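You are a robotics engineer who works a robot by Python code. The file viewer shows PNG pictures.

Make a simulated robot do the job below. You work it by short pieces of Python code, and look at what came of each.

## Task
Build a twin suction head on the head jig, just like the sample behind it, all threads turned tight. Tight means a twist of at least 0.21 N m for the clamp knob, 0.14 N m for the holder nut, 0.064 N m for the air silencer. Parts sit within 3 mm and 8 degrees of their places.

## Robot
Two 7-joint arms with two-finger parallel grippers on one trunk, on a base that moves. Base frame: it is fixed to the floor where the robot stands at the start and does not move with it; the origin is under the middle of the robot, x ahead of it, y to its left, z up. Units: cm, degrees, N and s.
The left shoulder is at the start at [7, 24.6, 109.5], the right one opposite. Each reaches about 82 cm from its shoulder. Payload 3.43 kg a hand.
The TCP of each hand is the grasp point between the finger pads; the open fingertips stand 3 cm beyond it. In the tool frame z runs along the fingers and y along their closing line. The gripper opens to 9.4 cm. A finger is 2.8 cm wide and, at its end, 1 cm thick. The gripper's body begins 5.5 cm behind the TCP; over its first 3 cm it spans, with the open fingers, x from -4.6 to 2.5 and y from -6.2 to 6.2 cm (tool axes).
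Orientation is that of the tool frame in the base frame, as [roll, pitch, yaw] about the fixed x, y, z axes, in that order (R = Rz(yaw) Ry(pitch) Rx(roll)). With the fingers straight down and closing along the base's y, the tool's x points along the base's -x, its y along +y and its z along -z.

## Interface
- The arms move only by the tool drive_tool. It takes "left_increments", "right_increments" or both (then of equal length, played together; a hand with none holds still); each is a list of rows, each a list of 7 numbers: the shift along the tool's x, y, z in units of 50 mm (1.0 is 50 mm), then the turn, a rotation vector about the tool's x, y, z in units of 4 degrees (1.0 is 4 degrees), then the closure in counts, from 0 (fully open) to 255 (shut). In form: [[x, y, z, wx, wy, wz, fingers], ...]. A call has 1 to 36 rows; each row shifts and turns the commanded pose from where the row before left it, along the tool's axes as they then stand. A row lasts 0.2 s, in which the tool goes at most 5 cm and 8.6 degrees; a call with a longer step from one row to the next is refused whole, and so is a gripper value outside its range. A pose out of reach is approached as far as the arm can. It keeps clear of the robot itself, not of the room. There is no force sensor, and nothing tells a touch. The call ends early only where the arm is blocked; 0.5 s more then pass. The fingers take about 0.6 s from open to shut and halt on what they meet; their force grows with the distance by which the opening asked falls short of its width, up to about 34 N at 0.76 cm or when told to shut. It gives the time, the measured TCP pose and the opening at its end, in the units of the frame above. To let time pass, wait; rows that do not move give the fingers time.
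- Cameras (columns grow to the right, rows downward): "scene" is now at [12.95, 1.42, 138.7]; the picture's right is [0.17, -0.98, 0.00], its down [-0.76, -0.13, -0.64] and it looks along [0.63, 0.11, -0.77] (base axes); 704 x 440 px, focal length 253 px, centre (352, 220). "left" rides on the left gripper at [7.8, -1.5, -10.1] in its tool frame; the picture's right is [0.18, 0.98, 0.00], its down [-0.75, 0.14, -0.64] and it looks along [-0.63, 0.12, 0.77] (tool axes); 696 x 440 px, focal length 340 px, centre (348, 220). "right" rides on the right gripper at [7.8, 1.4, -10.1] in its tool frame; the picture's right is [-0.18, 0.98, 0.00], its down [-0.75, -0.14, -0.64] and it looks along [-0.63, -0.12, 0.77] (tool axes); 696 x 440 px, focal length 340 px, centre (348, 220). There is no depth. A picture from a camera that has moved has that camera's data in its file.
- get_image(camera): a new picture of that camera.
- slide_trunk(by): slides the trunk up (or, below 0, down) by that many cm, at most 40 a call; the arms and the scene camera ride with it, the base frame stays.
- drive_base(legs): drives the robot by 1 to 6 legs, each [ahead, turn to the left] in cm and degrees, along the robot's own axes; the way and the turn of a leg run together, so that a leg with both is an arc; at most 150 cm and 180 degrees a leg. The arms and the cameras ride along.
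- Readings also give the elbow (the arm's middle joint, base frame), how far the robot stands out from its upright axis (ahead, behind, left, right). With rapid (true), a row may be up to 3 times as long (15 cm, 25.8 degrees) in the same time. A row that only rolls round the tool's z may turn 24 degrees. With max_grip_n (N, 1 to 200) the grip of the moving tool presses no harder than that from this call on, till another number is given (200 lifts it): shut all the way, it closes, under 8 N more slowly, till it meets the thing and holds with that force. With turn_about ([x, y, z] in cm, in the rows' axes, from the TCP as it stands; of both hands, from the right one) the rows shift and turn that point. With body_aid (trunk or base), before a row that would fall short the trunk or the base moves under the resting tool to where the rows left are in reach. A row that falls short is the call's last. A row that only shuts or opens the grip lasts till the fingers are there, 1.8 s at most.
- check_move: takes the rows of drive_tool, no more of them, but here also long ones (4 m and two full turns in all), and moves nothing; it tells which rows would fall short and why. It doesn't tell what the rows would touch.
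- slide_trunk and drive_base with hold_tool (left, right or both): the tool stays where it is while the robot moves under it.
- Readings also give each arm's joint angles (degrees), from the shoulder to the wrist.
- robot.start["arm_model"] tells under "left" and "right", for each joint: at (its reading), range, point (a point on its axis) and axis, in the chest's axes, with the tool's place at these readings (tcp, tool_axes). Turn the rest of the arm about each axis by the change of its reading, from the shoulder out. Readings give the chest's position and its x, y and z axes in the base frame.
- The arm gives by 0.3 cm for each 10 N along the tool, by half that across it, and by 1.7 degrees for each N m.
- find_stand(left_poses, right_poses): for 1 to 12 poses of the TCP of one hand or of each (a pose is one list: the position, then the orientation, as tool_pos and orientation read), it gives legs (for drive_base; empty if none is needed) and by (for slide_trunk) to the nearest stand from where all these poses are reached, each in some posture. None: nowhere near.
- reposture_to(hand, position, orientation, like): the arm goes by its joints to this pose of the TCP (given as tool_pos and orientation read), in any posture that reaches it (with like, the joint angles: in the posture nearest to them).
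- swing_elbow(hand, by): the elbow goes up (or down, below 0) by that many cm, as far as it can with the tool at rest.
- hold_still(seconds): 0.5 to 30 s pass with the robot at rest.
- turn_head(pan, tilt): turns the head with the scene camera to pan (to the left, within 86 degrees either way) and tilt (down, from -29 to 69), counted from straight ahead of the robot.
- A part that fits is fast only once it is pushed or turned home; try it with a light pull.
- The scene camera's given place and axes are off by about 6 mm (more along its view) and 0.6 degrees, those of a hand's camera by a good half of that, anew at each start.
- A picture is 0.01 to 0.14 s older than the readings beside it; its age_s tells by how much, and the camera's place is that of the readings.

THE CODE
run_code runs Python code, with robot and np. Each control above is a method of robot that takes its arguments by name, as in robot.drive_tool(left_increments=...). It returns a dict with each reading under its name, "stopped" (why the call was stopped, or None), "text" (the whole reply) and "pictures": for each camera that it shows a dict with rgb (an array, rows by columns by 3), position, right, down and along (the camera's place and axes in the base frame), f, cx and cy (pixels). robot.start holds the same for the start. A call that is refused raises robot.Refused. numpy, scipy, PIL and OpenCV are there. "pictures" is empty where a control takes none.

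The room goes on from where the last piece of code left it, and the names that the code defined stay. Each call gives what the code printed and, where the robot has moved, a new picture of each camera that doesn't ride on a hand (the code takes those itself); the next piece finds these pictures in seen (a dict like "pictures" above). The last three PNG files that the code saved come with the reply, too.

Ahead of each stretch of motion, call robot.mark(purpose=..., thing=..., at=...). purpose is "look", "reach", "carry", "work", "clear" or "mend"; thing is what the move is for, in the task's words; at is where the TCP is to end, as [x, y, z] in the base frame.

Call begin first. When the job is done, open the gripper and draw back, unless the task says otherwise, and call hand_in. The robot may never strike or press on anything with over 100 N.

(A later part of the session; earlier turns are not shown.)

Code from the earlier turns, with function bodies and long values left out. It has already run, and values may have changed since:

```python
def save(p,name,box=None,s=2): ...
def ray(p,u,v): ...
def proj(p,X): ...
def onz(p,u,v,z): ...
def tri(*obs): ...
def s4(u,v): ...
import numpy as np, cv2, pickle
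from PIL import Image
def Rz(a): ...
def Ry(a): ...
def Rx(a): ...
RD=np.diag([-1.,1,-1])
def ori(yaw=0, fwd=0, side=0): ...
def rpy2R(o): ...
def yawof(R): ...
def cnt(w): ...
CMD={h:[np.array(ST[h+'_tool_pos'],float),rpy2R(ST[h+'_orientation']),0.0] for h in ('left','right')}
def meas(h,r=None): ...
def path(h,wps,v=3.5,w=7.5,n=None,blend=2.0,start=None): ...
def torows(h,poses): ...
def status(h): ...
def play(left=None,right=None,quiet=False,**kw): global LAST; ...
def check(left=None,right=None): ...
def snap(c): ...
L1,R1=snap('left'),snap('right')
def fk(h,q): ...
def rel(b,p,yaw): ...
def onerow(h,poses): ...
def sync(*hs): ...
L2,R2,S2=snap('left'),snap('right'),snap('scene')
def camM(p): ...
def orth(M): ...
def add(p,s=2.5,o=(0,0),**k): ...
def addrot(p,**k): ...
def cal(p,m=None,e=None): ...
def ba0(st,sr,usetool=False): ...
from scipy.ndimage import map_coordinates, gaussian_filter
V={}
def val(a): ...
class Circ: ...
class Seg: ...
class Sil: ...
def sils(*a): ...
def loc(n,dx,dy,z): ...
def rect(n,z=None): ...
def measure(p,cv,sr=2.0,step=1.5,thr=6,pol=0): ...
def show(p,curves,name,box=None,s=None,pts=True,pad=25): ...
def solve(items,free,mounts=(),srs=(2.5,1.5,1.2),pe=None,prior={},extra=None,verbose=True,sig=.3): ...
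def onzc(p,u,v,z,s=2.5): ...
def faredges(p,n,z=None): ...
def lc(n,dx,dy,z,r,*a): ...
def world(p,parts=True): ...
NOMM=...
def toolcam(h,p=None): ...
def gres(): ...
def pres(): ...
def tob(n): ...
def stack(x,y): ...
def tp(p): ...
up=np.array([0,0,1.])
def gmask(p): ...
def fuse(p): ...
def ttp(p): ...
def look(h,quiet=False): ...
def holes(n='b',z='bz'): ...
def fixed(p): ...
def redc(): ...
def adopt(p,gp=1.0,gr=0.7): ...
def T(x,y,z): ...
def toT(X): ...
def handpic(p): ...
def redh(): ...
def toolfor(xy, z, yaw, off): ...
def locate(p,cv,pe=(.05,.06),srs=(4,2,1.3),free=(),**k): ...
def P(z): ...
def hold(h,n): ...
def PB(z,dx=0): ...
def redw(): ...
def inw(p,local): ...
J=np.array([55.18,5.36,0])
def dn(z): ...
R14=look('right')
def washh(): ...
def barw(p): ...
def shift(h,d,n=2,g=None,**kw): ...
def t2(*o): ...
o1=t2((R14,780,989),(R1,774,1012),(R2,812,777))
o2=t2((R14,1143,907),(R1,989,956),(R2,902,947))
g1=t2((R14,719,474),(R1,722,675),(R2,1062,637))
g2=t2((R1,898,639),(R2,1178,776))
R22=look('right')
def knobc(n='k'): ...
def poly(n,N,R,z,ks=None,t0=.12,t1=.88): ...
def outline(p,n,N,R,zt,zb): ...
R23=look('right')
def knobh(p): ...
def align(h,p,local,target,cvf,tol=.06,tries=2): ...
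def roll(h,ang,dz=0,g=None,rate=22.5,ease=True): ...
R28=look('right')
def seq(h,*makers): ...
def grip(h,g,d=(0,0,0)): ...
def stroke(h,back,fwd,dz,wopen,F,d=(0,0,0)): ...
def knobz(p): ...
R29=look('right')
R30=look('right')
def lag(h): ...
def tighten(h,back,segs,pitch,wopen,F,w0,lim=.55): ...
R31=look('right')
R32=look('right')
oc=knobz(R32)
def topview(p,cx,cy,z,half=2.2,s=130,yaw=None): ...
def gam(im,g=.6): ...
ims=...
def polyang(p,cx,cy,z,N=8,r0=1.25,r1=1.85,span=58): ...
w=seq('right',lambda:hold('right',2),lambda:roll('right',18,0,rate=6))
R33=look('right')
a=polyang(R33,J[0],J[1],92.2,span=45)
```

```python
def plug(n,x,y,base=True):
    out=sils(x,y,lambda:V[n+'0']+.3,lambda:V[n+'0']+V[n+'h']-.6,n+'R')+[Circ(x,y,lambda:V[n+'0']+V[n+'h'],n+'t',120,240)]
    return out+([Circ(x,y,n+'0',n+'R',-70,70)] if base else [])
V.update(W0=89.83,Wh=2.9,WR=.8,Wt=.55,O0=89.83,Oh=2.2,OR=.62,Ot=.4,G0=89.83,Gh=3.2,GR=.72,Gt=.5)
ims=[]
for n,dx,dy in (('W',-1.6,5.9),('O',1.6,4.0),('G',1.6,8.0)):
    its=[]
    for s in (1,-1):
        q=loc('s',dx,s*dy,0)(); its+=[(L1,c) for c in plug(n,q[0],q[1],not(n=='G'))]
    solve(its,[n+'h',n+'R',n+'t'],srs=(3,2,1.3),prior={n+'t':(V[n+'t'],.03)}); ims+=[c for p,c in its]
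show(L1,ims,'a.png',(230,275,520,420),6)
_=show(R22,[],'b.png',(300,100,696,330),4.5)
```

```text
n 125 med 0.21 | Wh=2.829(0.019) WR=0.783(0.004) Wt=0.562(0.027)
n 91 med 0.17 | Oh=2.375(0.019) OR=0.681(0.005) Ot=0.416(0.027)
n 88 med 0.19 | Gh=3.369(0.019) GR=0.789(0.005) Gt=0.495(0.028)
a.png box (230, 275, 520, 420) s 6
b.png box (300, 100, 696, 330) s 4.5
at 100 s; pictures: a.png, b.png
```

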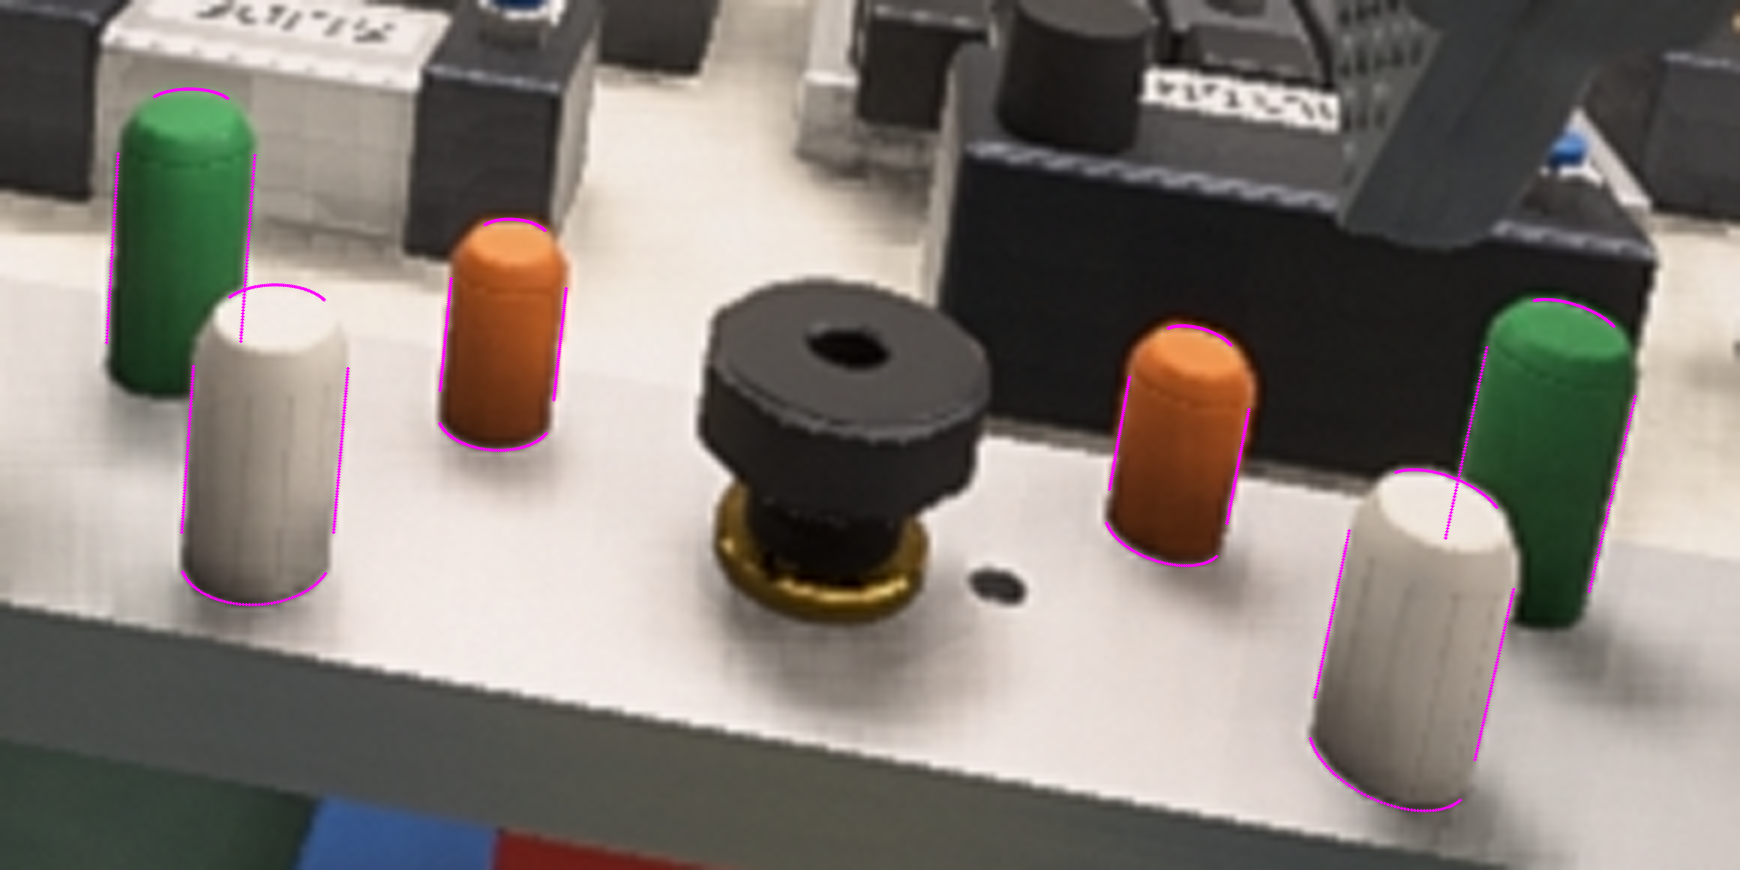

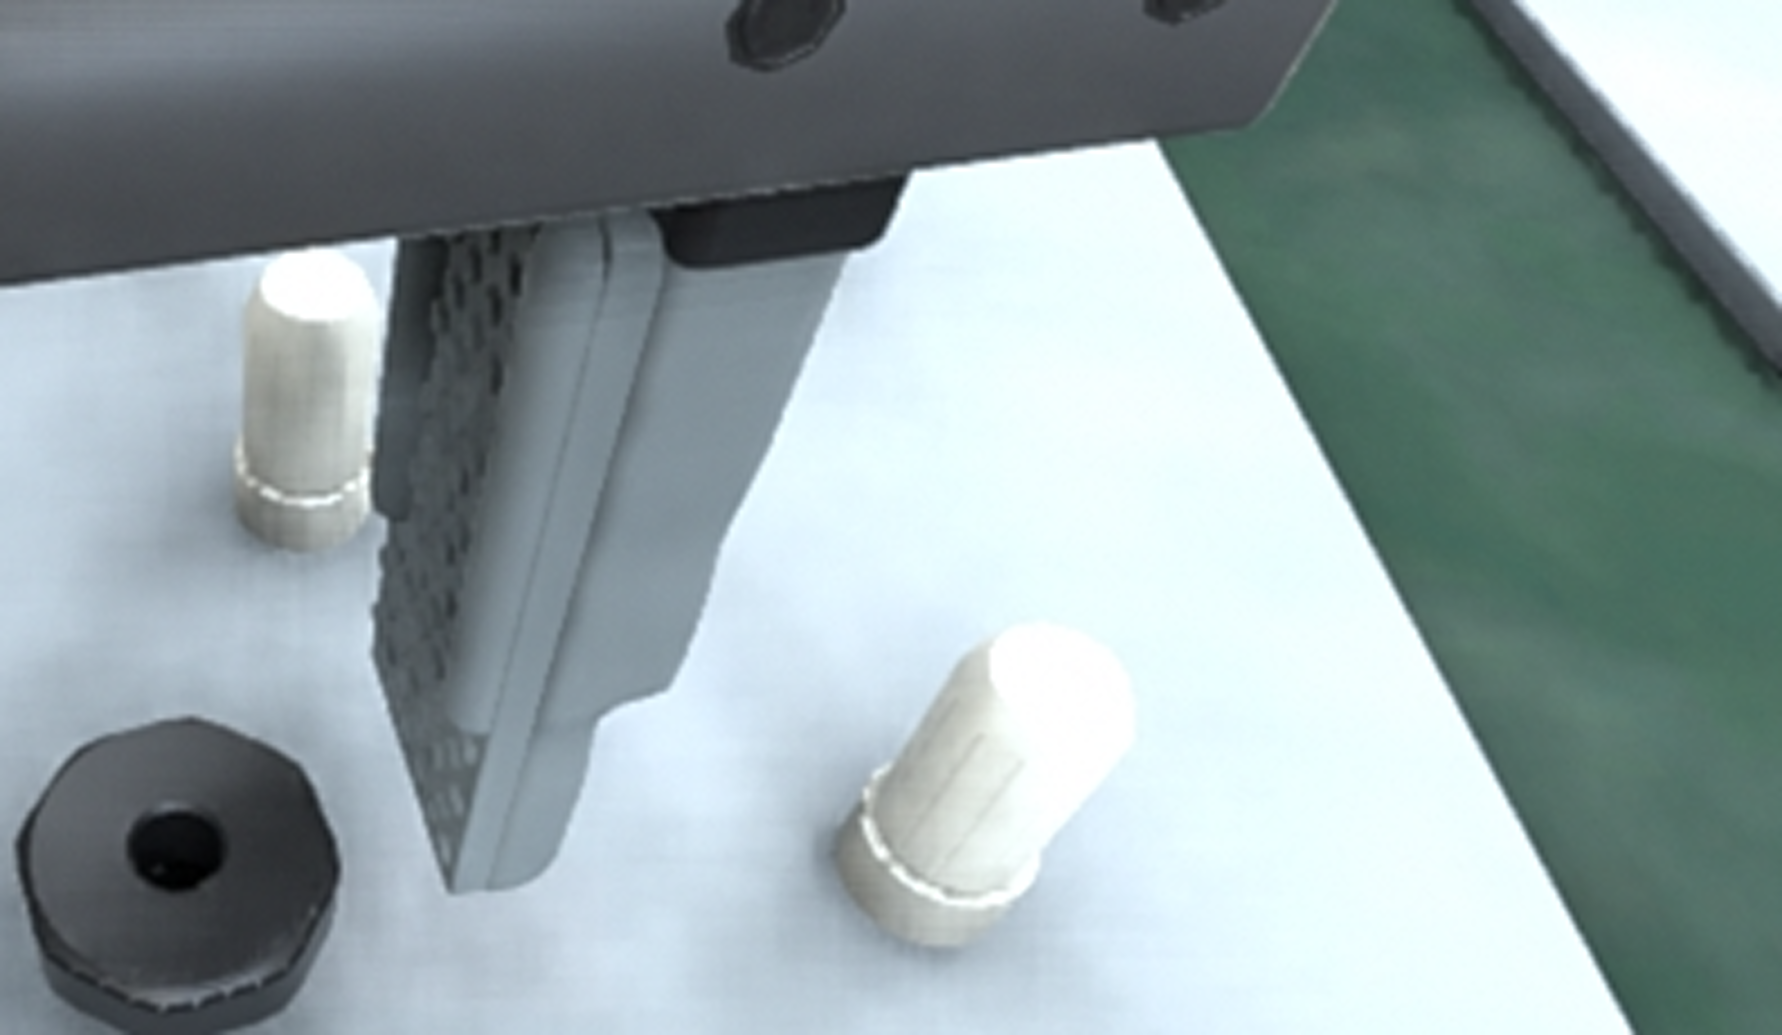

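```python
V.update(W0=84.2,Wh=2.8,WR=.79,Wt=.6,O0=84.28,Oh=2.4,OR=.69,Ot=.43,G0=84.5,Gh=3.4,GR=.79,Gt=.52,WS=.95,OS=.95,GS=1.05)
def t3(*o): return tri(*[(cal(p),u,v) for p,u,v in o])[0]
w1=t3((R22,300+312/4.5,100+286/4.5),(R14,1371/2.5,683/2.5)); w2=t3((R22,300+1052/4.5,100+680/4.5),(R14,1395/2.5,417/2.5)); print(w1,w2)
for n,q in dict(w1=w1,w2=w2,o1=o1,o2=o2,g1=g1,g2=g2).items(): V[n+'x'],V[n+'y']=q[:2]
def trayplug(n):
    k=n[0].upper(); x,y=n+'x',n+'y'
    return sils(x,y,lambda:V[k+'0']+.5,lambda:V[k+'0']+V[k+'h']-.6,k+'R')+[Circ(x,y,'trz',k+'S',-70,70),Circ(x,y,lambda:V[k+'0']+V[k+'h'],k+'t',-70,70)]
solve([(p,c) for n,ps in (('w1',(R14,R22,R1)),('w2',(R14,R22))) for p in ps for c in trayplug(n)],'w1x w1y w2x w2y W0 WS Wt'.split(),srs=(3,2,1.3))
solve([(p,c) for n in ('o1','o2') for p in (R14,R1,R2,L2) for c in trayplug(n)],'o1x o1y o2x o2y O0 OS Ot'.split(),srs=(3,2,1.3))
solve([(p,c) for n,ps in (('g1',(R14,R1,R2,L2)),('g2',(R1,R2,L2))) for p in ps for c in trayplug(n)],'g1x g1y g2x g2y G0 GS Gt'.split(),srs=(3,2,1.3))
for n in ('w1','w2','o1','o2','g1','g2'): print(n,toT([V[n+'x'],V[n+'y'],0]))
show(R22,trayplug('w1')+trayplug('w2'),'a.png',(330,140,580,320),5)
_=show(R14,sum([trayplug(n) for n in ('w1','w2','o1','o2','g1')],[]),'b.png',(260,150,600,440),4)
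```

```text
[ 63.98 -29.44  86.56] [ 72.12 -32.13  86.47]
n 243 med 0.22 | w1x=63.990(0.005) w1y=-29.516(0.005) w2x=72.123(0.004) w2y=-32.200(0.005) W0=83.754(0.014) WS=0.880(0.005) Wt=0.618(0.011)
n 336 med 0.26 | o1x=57.514(0.004) o1y=-18.989(0.003) o2x=59.317(0.004) o2y=-24.702(0.004) O0=84.140(0.017) OS=0.874(0.004) Ot=0.511(0.006)
n 258 med 0.24 | g1x=67.062(0.008) g1y=-16.018(0.007) g2x=68.838(0.008) g2y=-21.752(0.005) G0=84.190(0.021) GS=0.961(0.008) Gt=0.562(0.013)
w1 [ -1.99 -35.92   0.  ]
w2 [  4.97 -40.9    0.  ]
o1 [ -5.03 -23.94   0.  ]
o2 [ -5.02 -29.93   0.  ]
g1 [  4.97 -23.95   0.  ]
g2 [  4.95 -29.95   0.  ]
a.png box (330, 140, 580, 320) s 5
b.png box (260, 150, 600, 440) s 4
at 100 s; pictures: a.png, b.png
```

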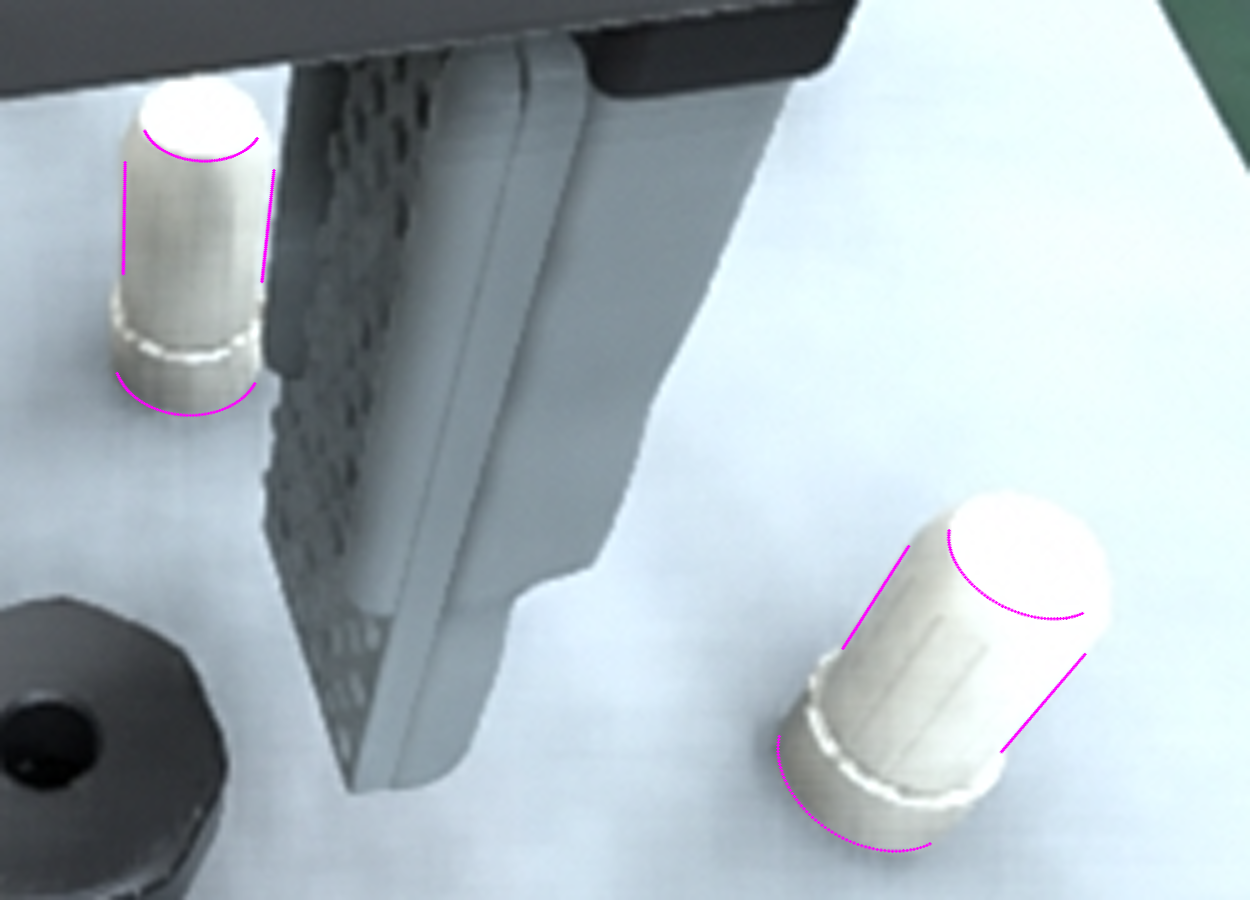

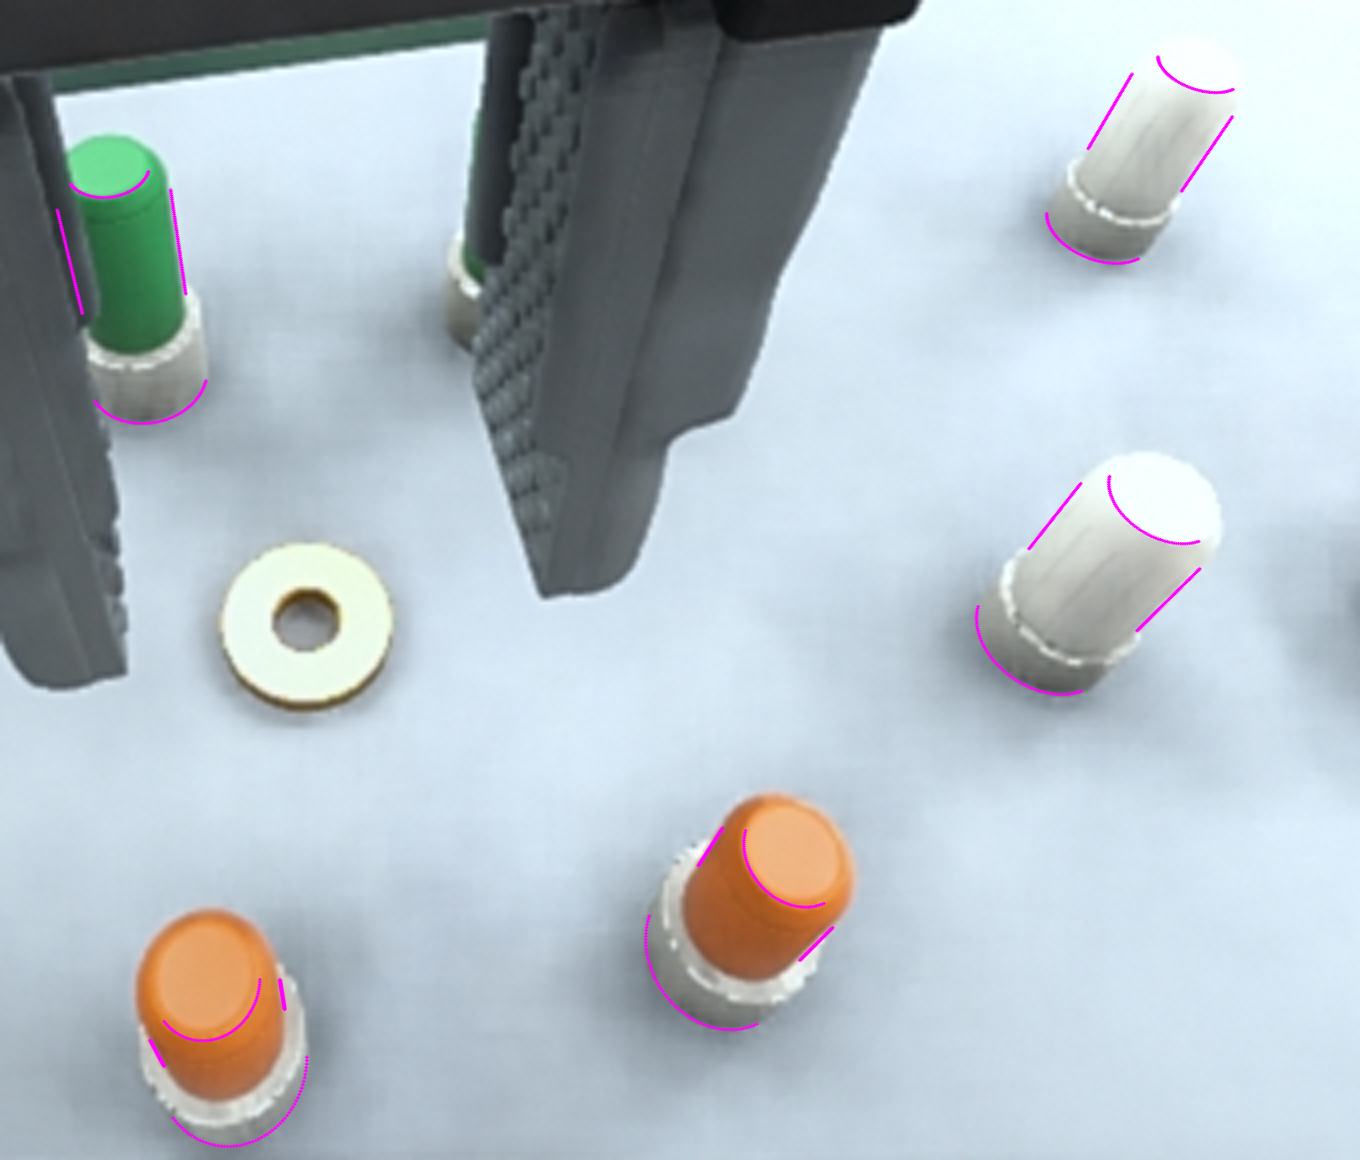

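```python
def ro(h,yaw): return CMD[h][1]@Rz(yawof(CMD[h][1])-yaw)
def xy(n,z=0): return np.array([V[n+'x'],V[n+'y'],z])
robot.mark(purpose='clear',thing='clamp knob',at=T(0,0,97).tolist())
c=CMD['right'][0].copy()
play(right=seq('right',lambda:grip('right',cnt(4.1)),lambda:path('right',[(c+2.6*up,)],n=2)),quiet=True)
R34=look('right'); locate(R34,barw(R34)); a=polyang(R34,J[0],J[1],92.2,span=45); print('knob angle',a)
adopt(R34,.6,0)
robot.mark(purpose='reach',thing='air silencer',at=xy('w1',87.6).tolist())
w=path('right',[(T(-5.5,-7,98),ro('right',-30)),(T(-6,-18,97),ro('right',40),cnt(3.0)),(xy('w1',93.5),ro('right',125)),(xy('w1',90),ro('right',135))],v=3.4,w=16); print(len(w))
try: play(right=w)
except robot.Refused as ex: print('refused',ex)
R35=look('right')
_=show(R35,trayplug('w1'),'a.png',(0,0,696,440),2.5)
```

```text
right #54 tool [55.32  5.4  96.83] yaw -88.01 tilt [ 0.07 -0.31] | minus cmd [ 0.03 -0.09  0.06] cam-reading [ 0.13 -0.13 -0.04]
n 178 med 0.15 | 
e [-0.11 -0.05  0.   -0.03  0.04  0.  ] sd [0.17 0.16 0.18 0.53 0.56 0.37] tool [55.21  5.35 96.83]
knob angle 12.25
17
refused row 2 steps farther than a row can; nothing moved
right #55 tool [55.32  5.4  96.83] yaw -88.01 tilt [ 0.07 -0.31] | minus cmd [ 0.08 -0.01  0.02] cam-reading [ 0.13 -0.13 -0.04]
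a.png box (0, 0, 696, 440) s 2.5
at 101 s; pictures: scene, a.png
```

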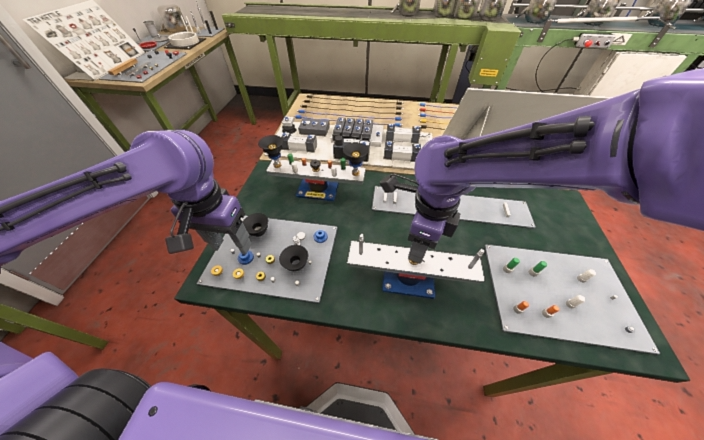

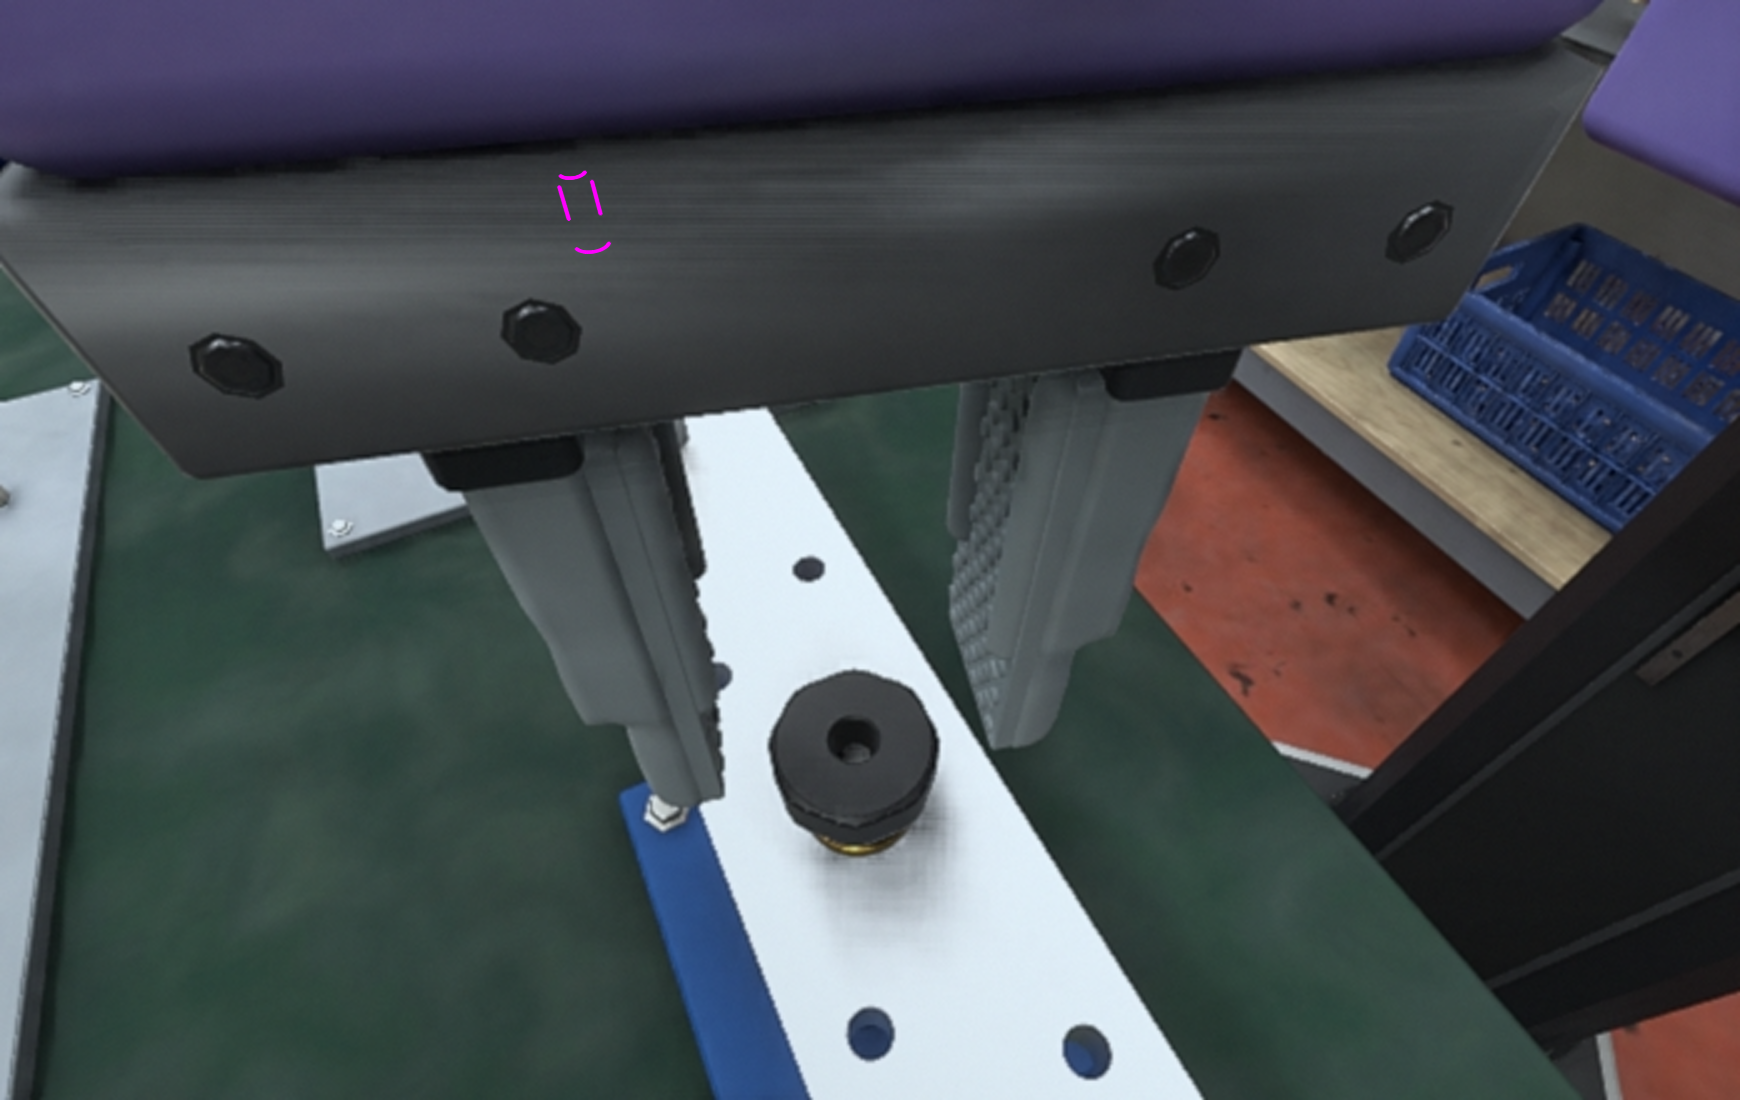

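```python
w=path('right',[(T(-5.5,-7,98),ori(-50)),(T(-6,-18,97),ori(0),cnt(3.0)),(xy('w1',93.5),ori(72)),(xy('w1',90),ori(88))],v=3.4,w=8.4); print(len(w))
play(right=w)
R35=look('right')
locate(R35,faredges(R35,'rt')+[c for n in ('w1','o2','g2') for c in trayplug(n)])
_=show(R35,trayplug('w1'),'a.png',(0,0,696,440),2.5)
```

```text
23
right t=106.1 pos [ 64.05 -29.5   89.99] yaw 87.8 err [ 0.06  0.02 -0.01] rot [ 0.21  0.19 -0.2 ] w 3.04 j [156.6, 89.4, 22.1, 112.7, -55.5, -107.6, -14.3]
right #56 tool [ 64.05 -29.55  90.03] yaw 87.78 tilt [0.18 0.19] | minus cmd [ 0.06 -0.04  0.03] cam-reading [ 0.   -0.1   0.08]
n 117 med 0.17 | 
e [ 0.07  0.01 -0.01 -0.02  0.14  0.03] sd [0.11 0.15 0.14 0.51 0.33 0.45] tool [ 64.09 -29.55  90.01]
a.png box (0, 0, 696, 440) s 2.5
at 106 s; pictures: scene, a.png
```

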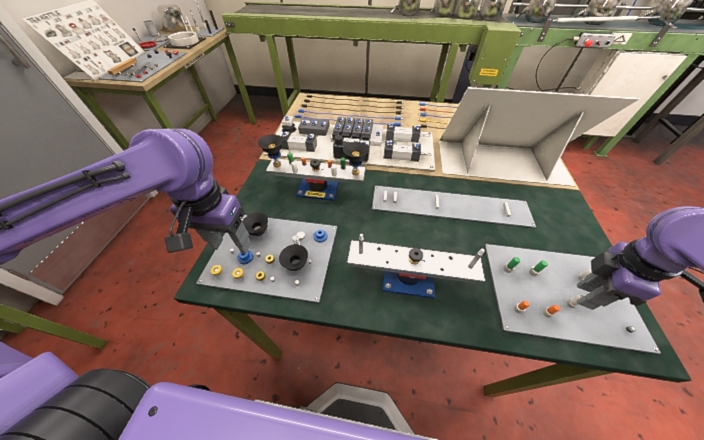

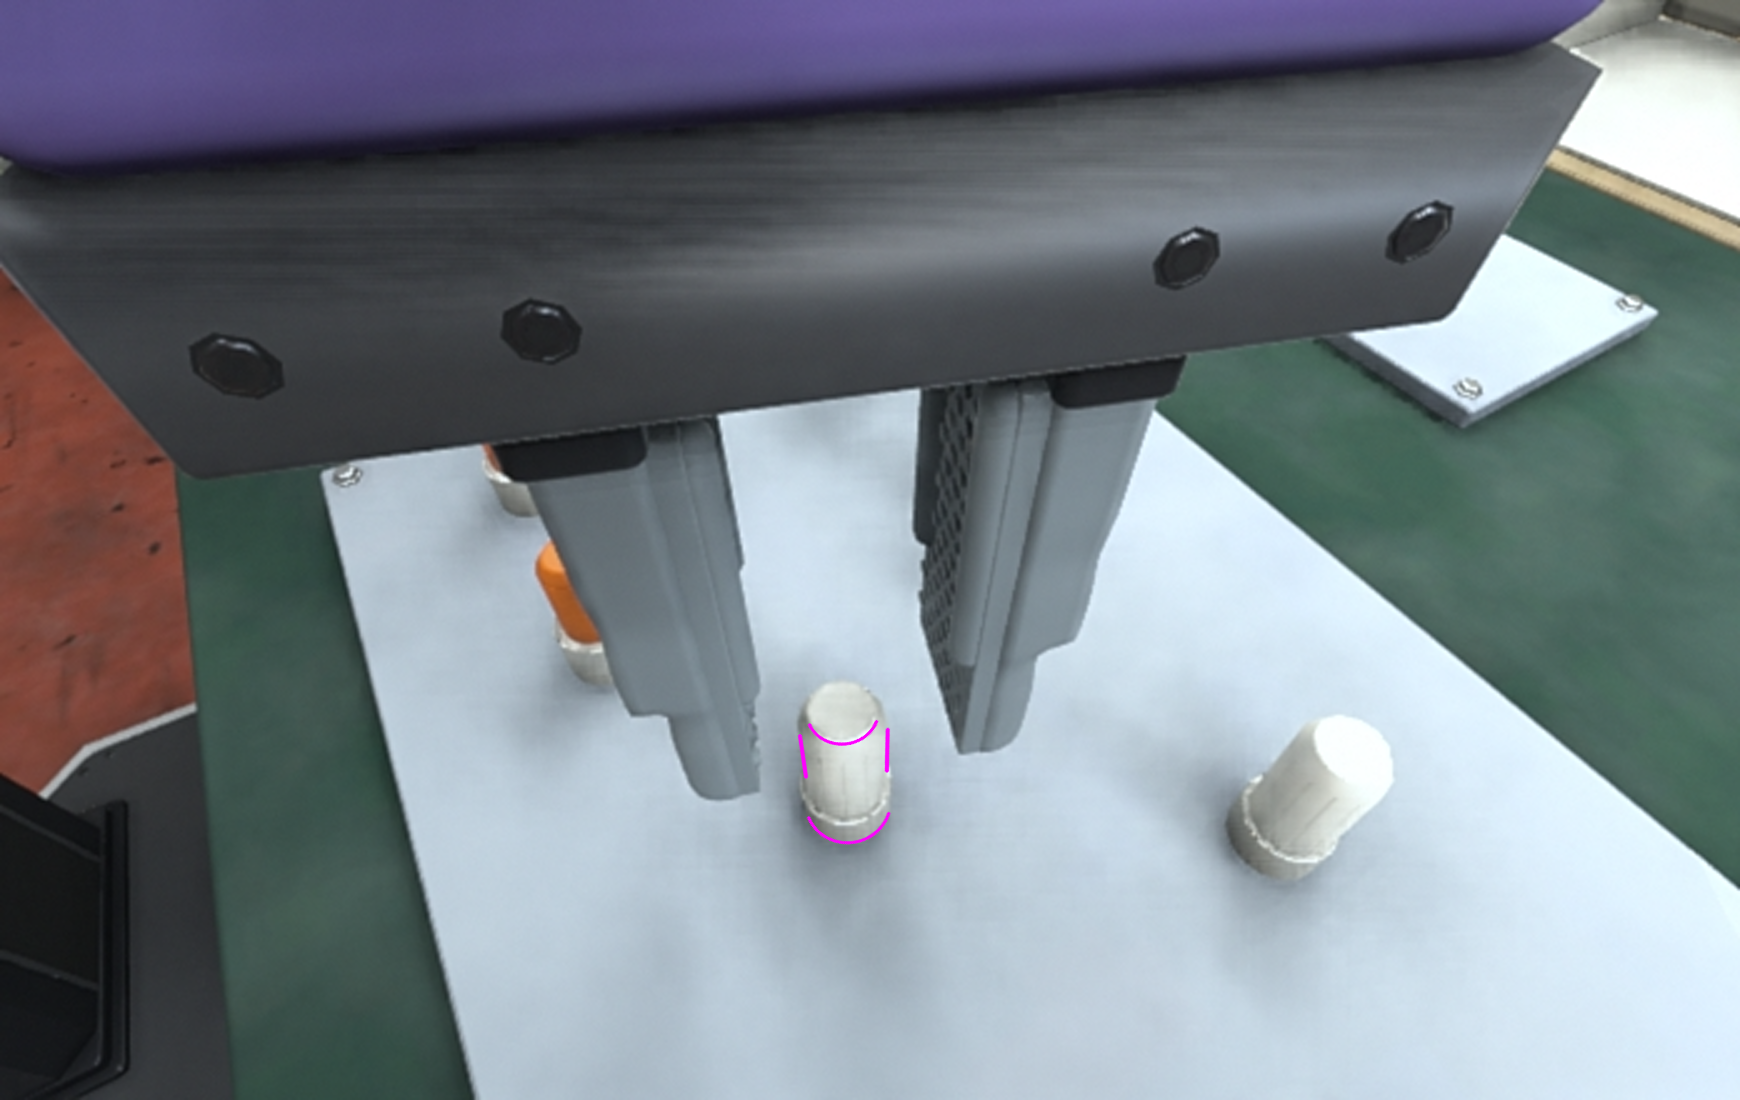

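```python
def pick(h,p,target,wpre,F,n=3):
    """from the located hover picture p: straight down to target (TCP), close"""
    d=target-ttp(p)[0]; c=CMD[h][0]+d
    w=seq(h,lambda:path(h,[(c,None,cnt(wpre))],n=n),lambda:hold(h,1),lambda:grip(h,255))
    play(**{h:w},max_grip_n=F); return look(h)
R36=pick('right',R35,xy('w1',87.6),2.4,25)
locate(R36,faredges(R36,'rt')+trayplug('w2')+trayplug('w1')[2:3])
zg=ttp(R36)[0][2]; print('tool-part',ttp(R36)[0]-xy('w1'))
robot.mark(purpose='carry',thing='air silencer',at=T(-1.6,5.9,94.5).tolist())
c=CMD['right'][0].copy()
play(right=seq('right',lambda:[(c+z*up,CMD['right'][1],255) for z in (.4,1.3)],lambda:path('right',[(c+6*up,ori(100)),(T(-6,-21,97.3),ori(160))],v=3.4,w=8.4)))
R37=look('right')
V.update(mx=0,my=0,m0=83.77-zg,mh=2.8,mR=.79,mt=.6)
def plugh(): return sils('mx','my',lambda:V['m0']+.1,lambda:V['m0']+V['mh']-.6,'mR')+[Circ('mx','my',lambda:V['m0']+V['mh'],'mt'),Circ('mx','my','m0','mR',-70,70)]
Image.fromarray(np.hstack([show(handpic(p),plugh(),None,(290,200,390,340),7) for p in (R36,R37)])).save('a.png')
```

```text
right t=108.4 pos [ 63.89 -29.66  87.68] yaw 87.9 err [ 0.   -0.18  0.09] rot [ 0.19 -0.21 -0.1 ] w 1.45 j [154.7, 90.2, 20.5, 113.1, -59.8, -103.0, -16.4]
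right #57 tool [ 63.95 -29.69  87.64] yaw 87.87 tilt [ 0.21 -0.2 ] | minus cmd [ 0.06 -0.21  0.06] cam-reading [ 0.12 -0.06 -0.07]
n 176 med 0.10 | 
e [-0.05  0.14 -0.05  0.03  0.03  0.06] sd [0.14 0.12 0.1  0.47 0.38 0.35] tool [ 63.89 -29.54  87.6 ]
tool-part [-0.1  -0.02 87.6 ]
right t=111.5 pos [ 55.65 -16.56  97.21] yaw 159.7 err [-0.07 -0.09 -0.09] rot [-0.19  0.07 -0.3 ] w 1.45 j [151.7, 73.7, 38.1, 130.8, -40.1, -105.5, -60.7]
right #58 tool [ 55.71 -16.6   97.27] yaw 159.69 tilt [-0.11  0.05] | minus cmd [-0.01 -0.12 -0.03] cam-reading [ 0.12 -0.08  0.11]
at 112 s; pictures: scene, a.png
```

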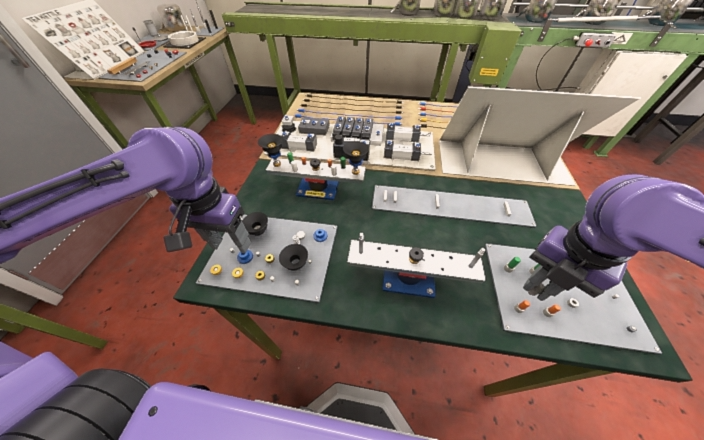

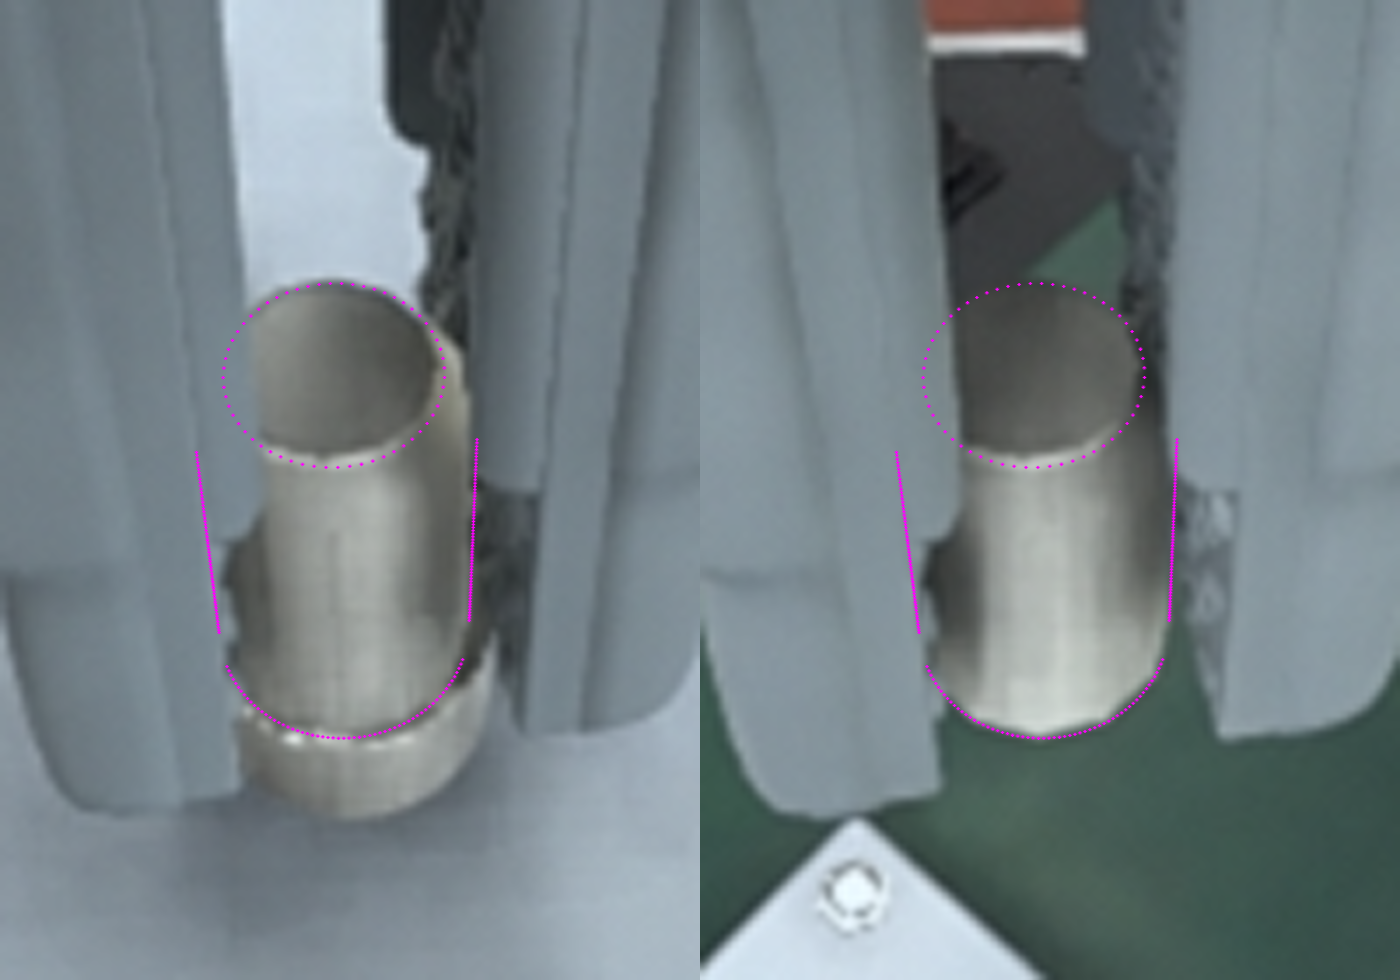

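```python
solve([(handpic(R37),plugh()[3])],['mx','my']); V['mx']+=.0
def hole(k,s):
    dx,dy=dict(W=(-V['hx'],V['hwy']),O=(V['hx'],V['hoy']),G=(V['hx'],V['hgy']))[k]; return loc('b',dx,s*dy,0)()
H=hole('W',1); mb=[V['mx'],V['my'],V['m0']]
play(right=path('right',[(T(-6,-8,97.8),ori(200)),(T(-4.5,4,97.5),ori(245)),(toolfor(H,95.1,265,mb),ori(265))],v=3.2,w=8.4))
R38=look('right'); locate(R38,barw(R38)); print('shoulder',inw(R38,mb),H)
_=show(R38,barw(R38),'a.png',(0,0,696,440),2.5)
```

```text
n 22 med 0.19 | mx=0.031(0.008) my=0.011(0.012)
right t=115.0 pos [51.91 10.56 95.15] yaw -95.0 err [0.02 0.01 0.05] rot [-0.11 -0.09  0.  ] w 1.45 j [112.5, 23.0, 75.5, 107.2, -42.9, -95.0, -140.2]
right #59 tool [51.97 10.51 95.17] yaw -95.04 tilt [-0.11 -0.08] | minus cmd [ 0.08 -0.04  0.07] cam-reading [ 0.11 -0.09  0.03]
n 186 med 0.22 | 
e [-0.1  -0.06  0.04 -0.04  0.05 -0.  ] sd [0.16 0.16 0.19 0.51 0.55 0.36] tool [51.85 10.44 95.21]
shoulder [51.86 10.4  91.39] [51.9  10.52  0.  ]
a.png box (0, 0, 696, 440) s 2.5
at 115 s; pictures: scene, a.png
```

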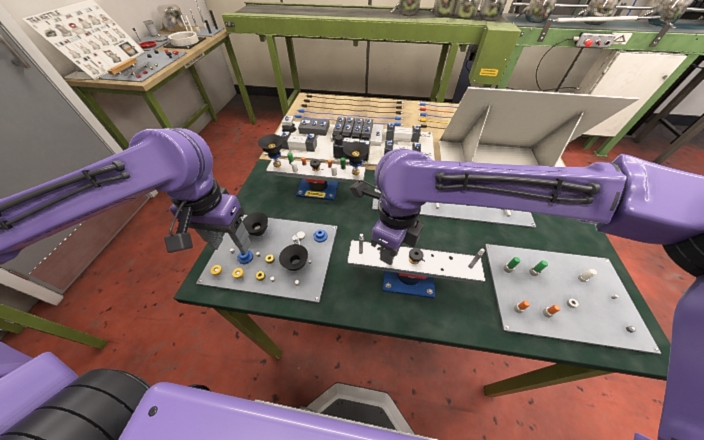

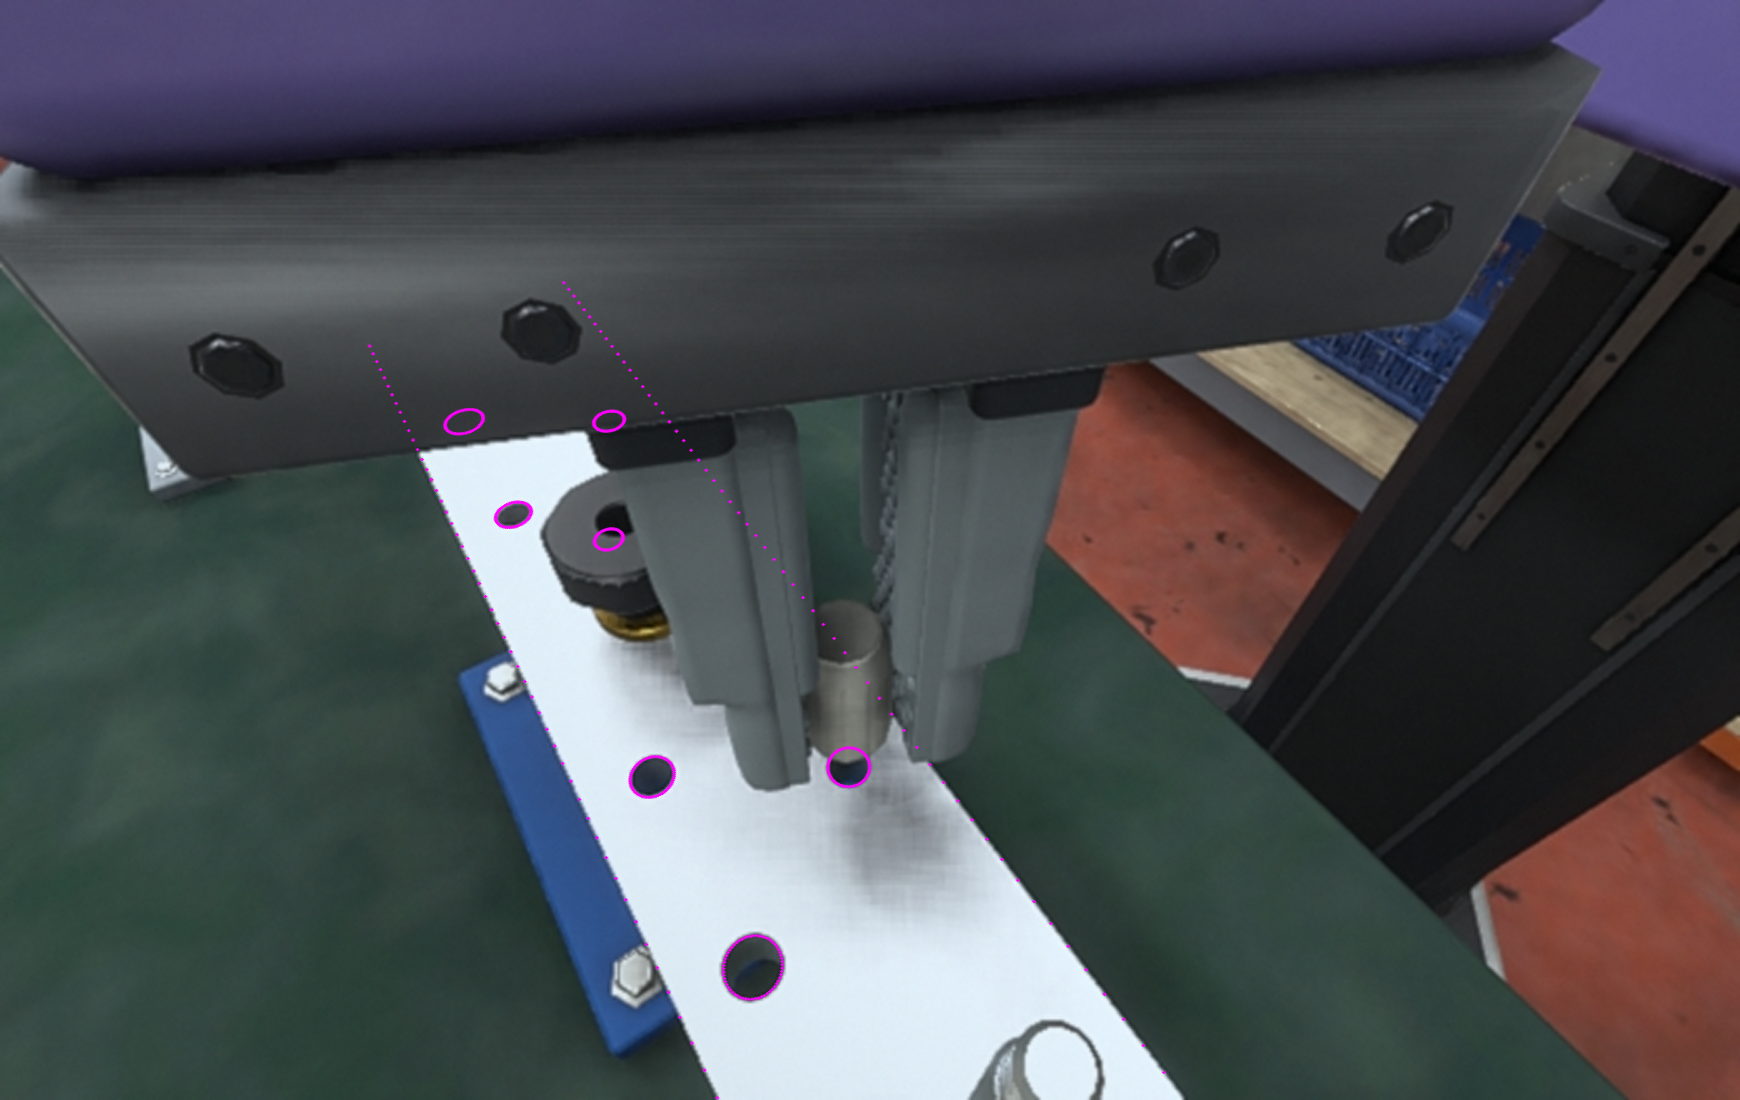

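```python
OCC=[(J[0],J[1],89.8,92.4,1.7)]+[(*loc('b',0,s*12,0)()[:2],89.8,96.6,.55) for s in (1,-1)]
def occl(p,held=None):
    m=gmask(p); c=cal(p); a=np.linspace(0,2*np.pi,16,endpoint=False)
    def cut(c,x,y,z0,z1,r):
        Q=np.array([[x+r*np.cos(b),y+r*np.sin(b),z] for b in a for z in (z0,z1)])
        if ((Q-c['position'])@c['along']).min()>2: cv2.fillConvexPoly(m,cv2.convexHull(np.round(proj(c,Q)).astype(np.int32)),0)
    for x,y,z0,z1,r in OCC: cut(c,x,y,z0,z1,r+.12)
    if held: cut(cal(handpic(p)),0,0,held[0],held[1],held[2]+.15)
    q=dict(p); p['fl']=[gaussian_filter(p['rgb'][...,k].astype(np.float32),0.5) for k in range(3)]; p['mask']=m; return p
def handpic(p):
    a,M=NOMM[p['cam']]; M=RD@M; q=dict(p); q.update(position=RD@a,right=M[:,0],down=M[:,1],along=M[:,2],id=('h',p['id']))
    for k in ('e','fl','mask'): q.pop(k,None)
    return q
HELD=None
def barw(p):
    occl(p,HELD); hs=holes(); c=cal(p); out=[]
    for cv in hs[1:]:
        uv=proj(c,cv(cv.ts(16),c['position'])); ins=(uv[:,0]>2)&(uv[:,0]<694)&(uv[:,1]>2)&(uv[:,1]<438)
        if ins.sum() and (p['mask'][uv[ins,1].astype(int),uv[ins,0].astype(int)]>0).sum()>=6: out.append(cv)
    return out+rect('b')
HELD=(V['m0'],V['m0']+2.8,.8)
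for p in (R34,R38): p.pop('e',None)
o=solve([(p,c) for p in (R34,R38,R33) for c in barw(p)],['ba'],pe=(.06,.06),srs=(3,1.3))
H=hole('W',1); print(inw(R38,mb),H)
R39,e=align('right',R38,mb,H+90.85*up,barw,tol=.08)
c=CMD['right'][0]+[e[0]*.7,e[1]*.7,0]; z0=inw(R39,mb)[2]; O=CMD['right'][1]
play(right=[(c+(z-z0)*up,O,255) for z in (90.7,90.5,90.3,90.15,90.05)])
R40=look('right'); locate(R40,barw(R40)); print(inw(R40,mb))
Image.fromarray(np.hstack([show(handpic(p),plugh(),None,(290,200,390,340),7) for p in (R39,R40)])).save('a.png')
```

```text
n 481 med 0.15 | ba=17.297(0.044)
[51.86 10.43 91.4 ] [51.9  10.52  0.  ]
e [-0.03 -0.07  0.04 -0.06 -0.   -0.02] sd [0.16 0.15 0.18 0.51 0.55 0.38] tool [51.87 10.53 94.71]
left to go [ 0.02  0.03 -0.03]
right t=117.1 pos [51.87 10.67 93.89] yaw -95.0 err [-0.07  0.01  0.17] rot [-0.22 -0.18  0.  ] w 1.44 j [111.3, 22.5, 74.7, 107.1, -44.9, -93.7, -140.5]
right #61 tool [51.94 10.6  93.93] yaw -94.98 tilt [-0.23 -0.09] | minus cmd [-0.   -0.06  0.21] cam-reading [ 0.13 -0.15  0.08]
n 124 med 0.16 | 
e [-0.06 -0.    0.01 -0.03  0.   -0.04] sd [0.15 0.14 0.17 0.5  0.55 0.38] tool [51.87 10.59 93.94]
[51.89 10.54 90.11]
at 117 s; pictures: scene, a.png
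```

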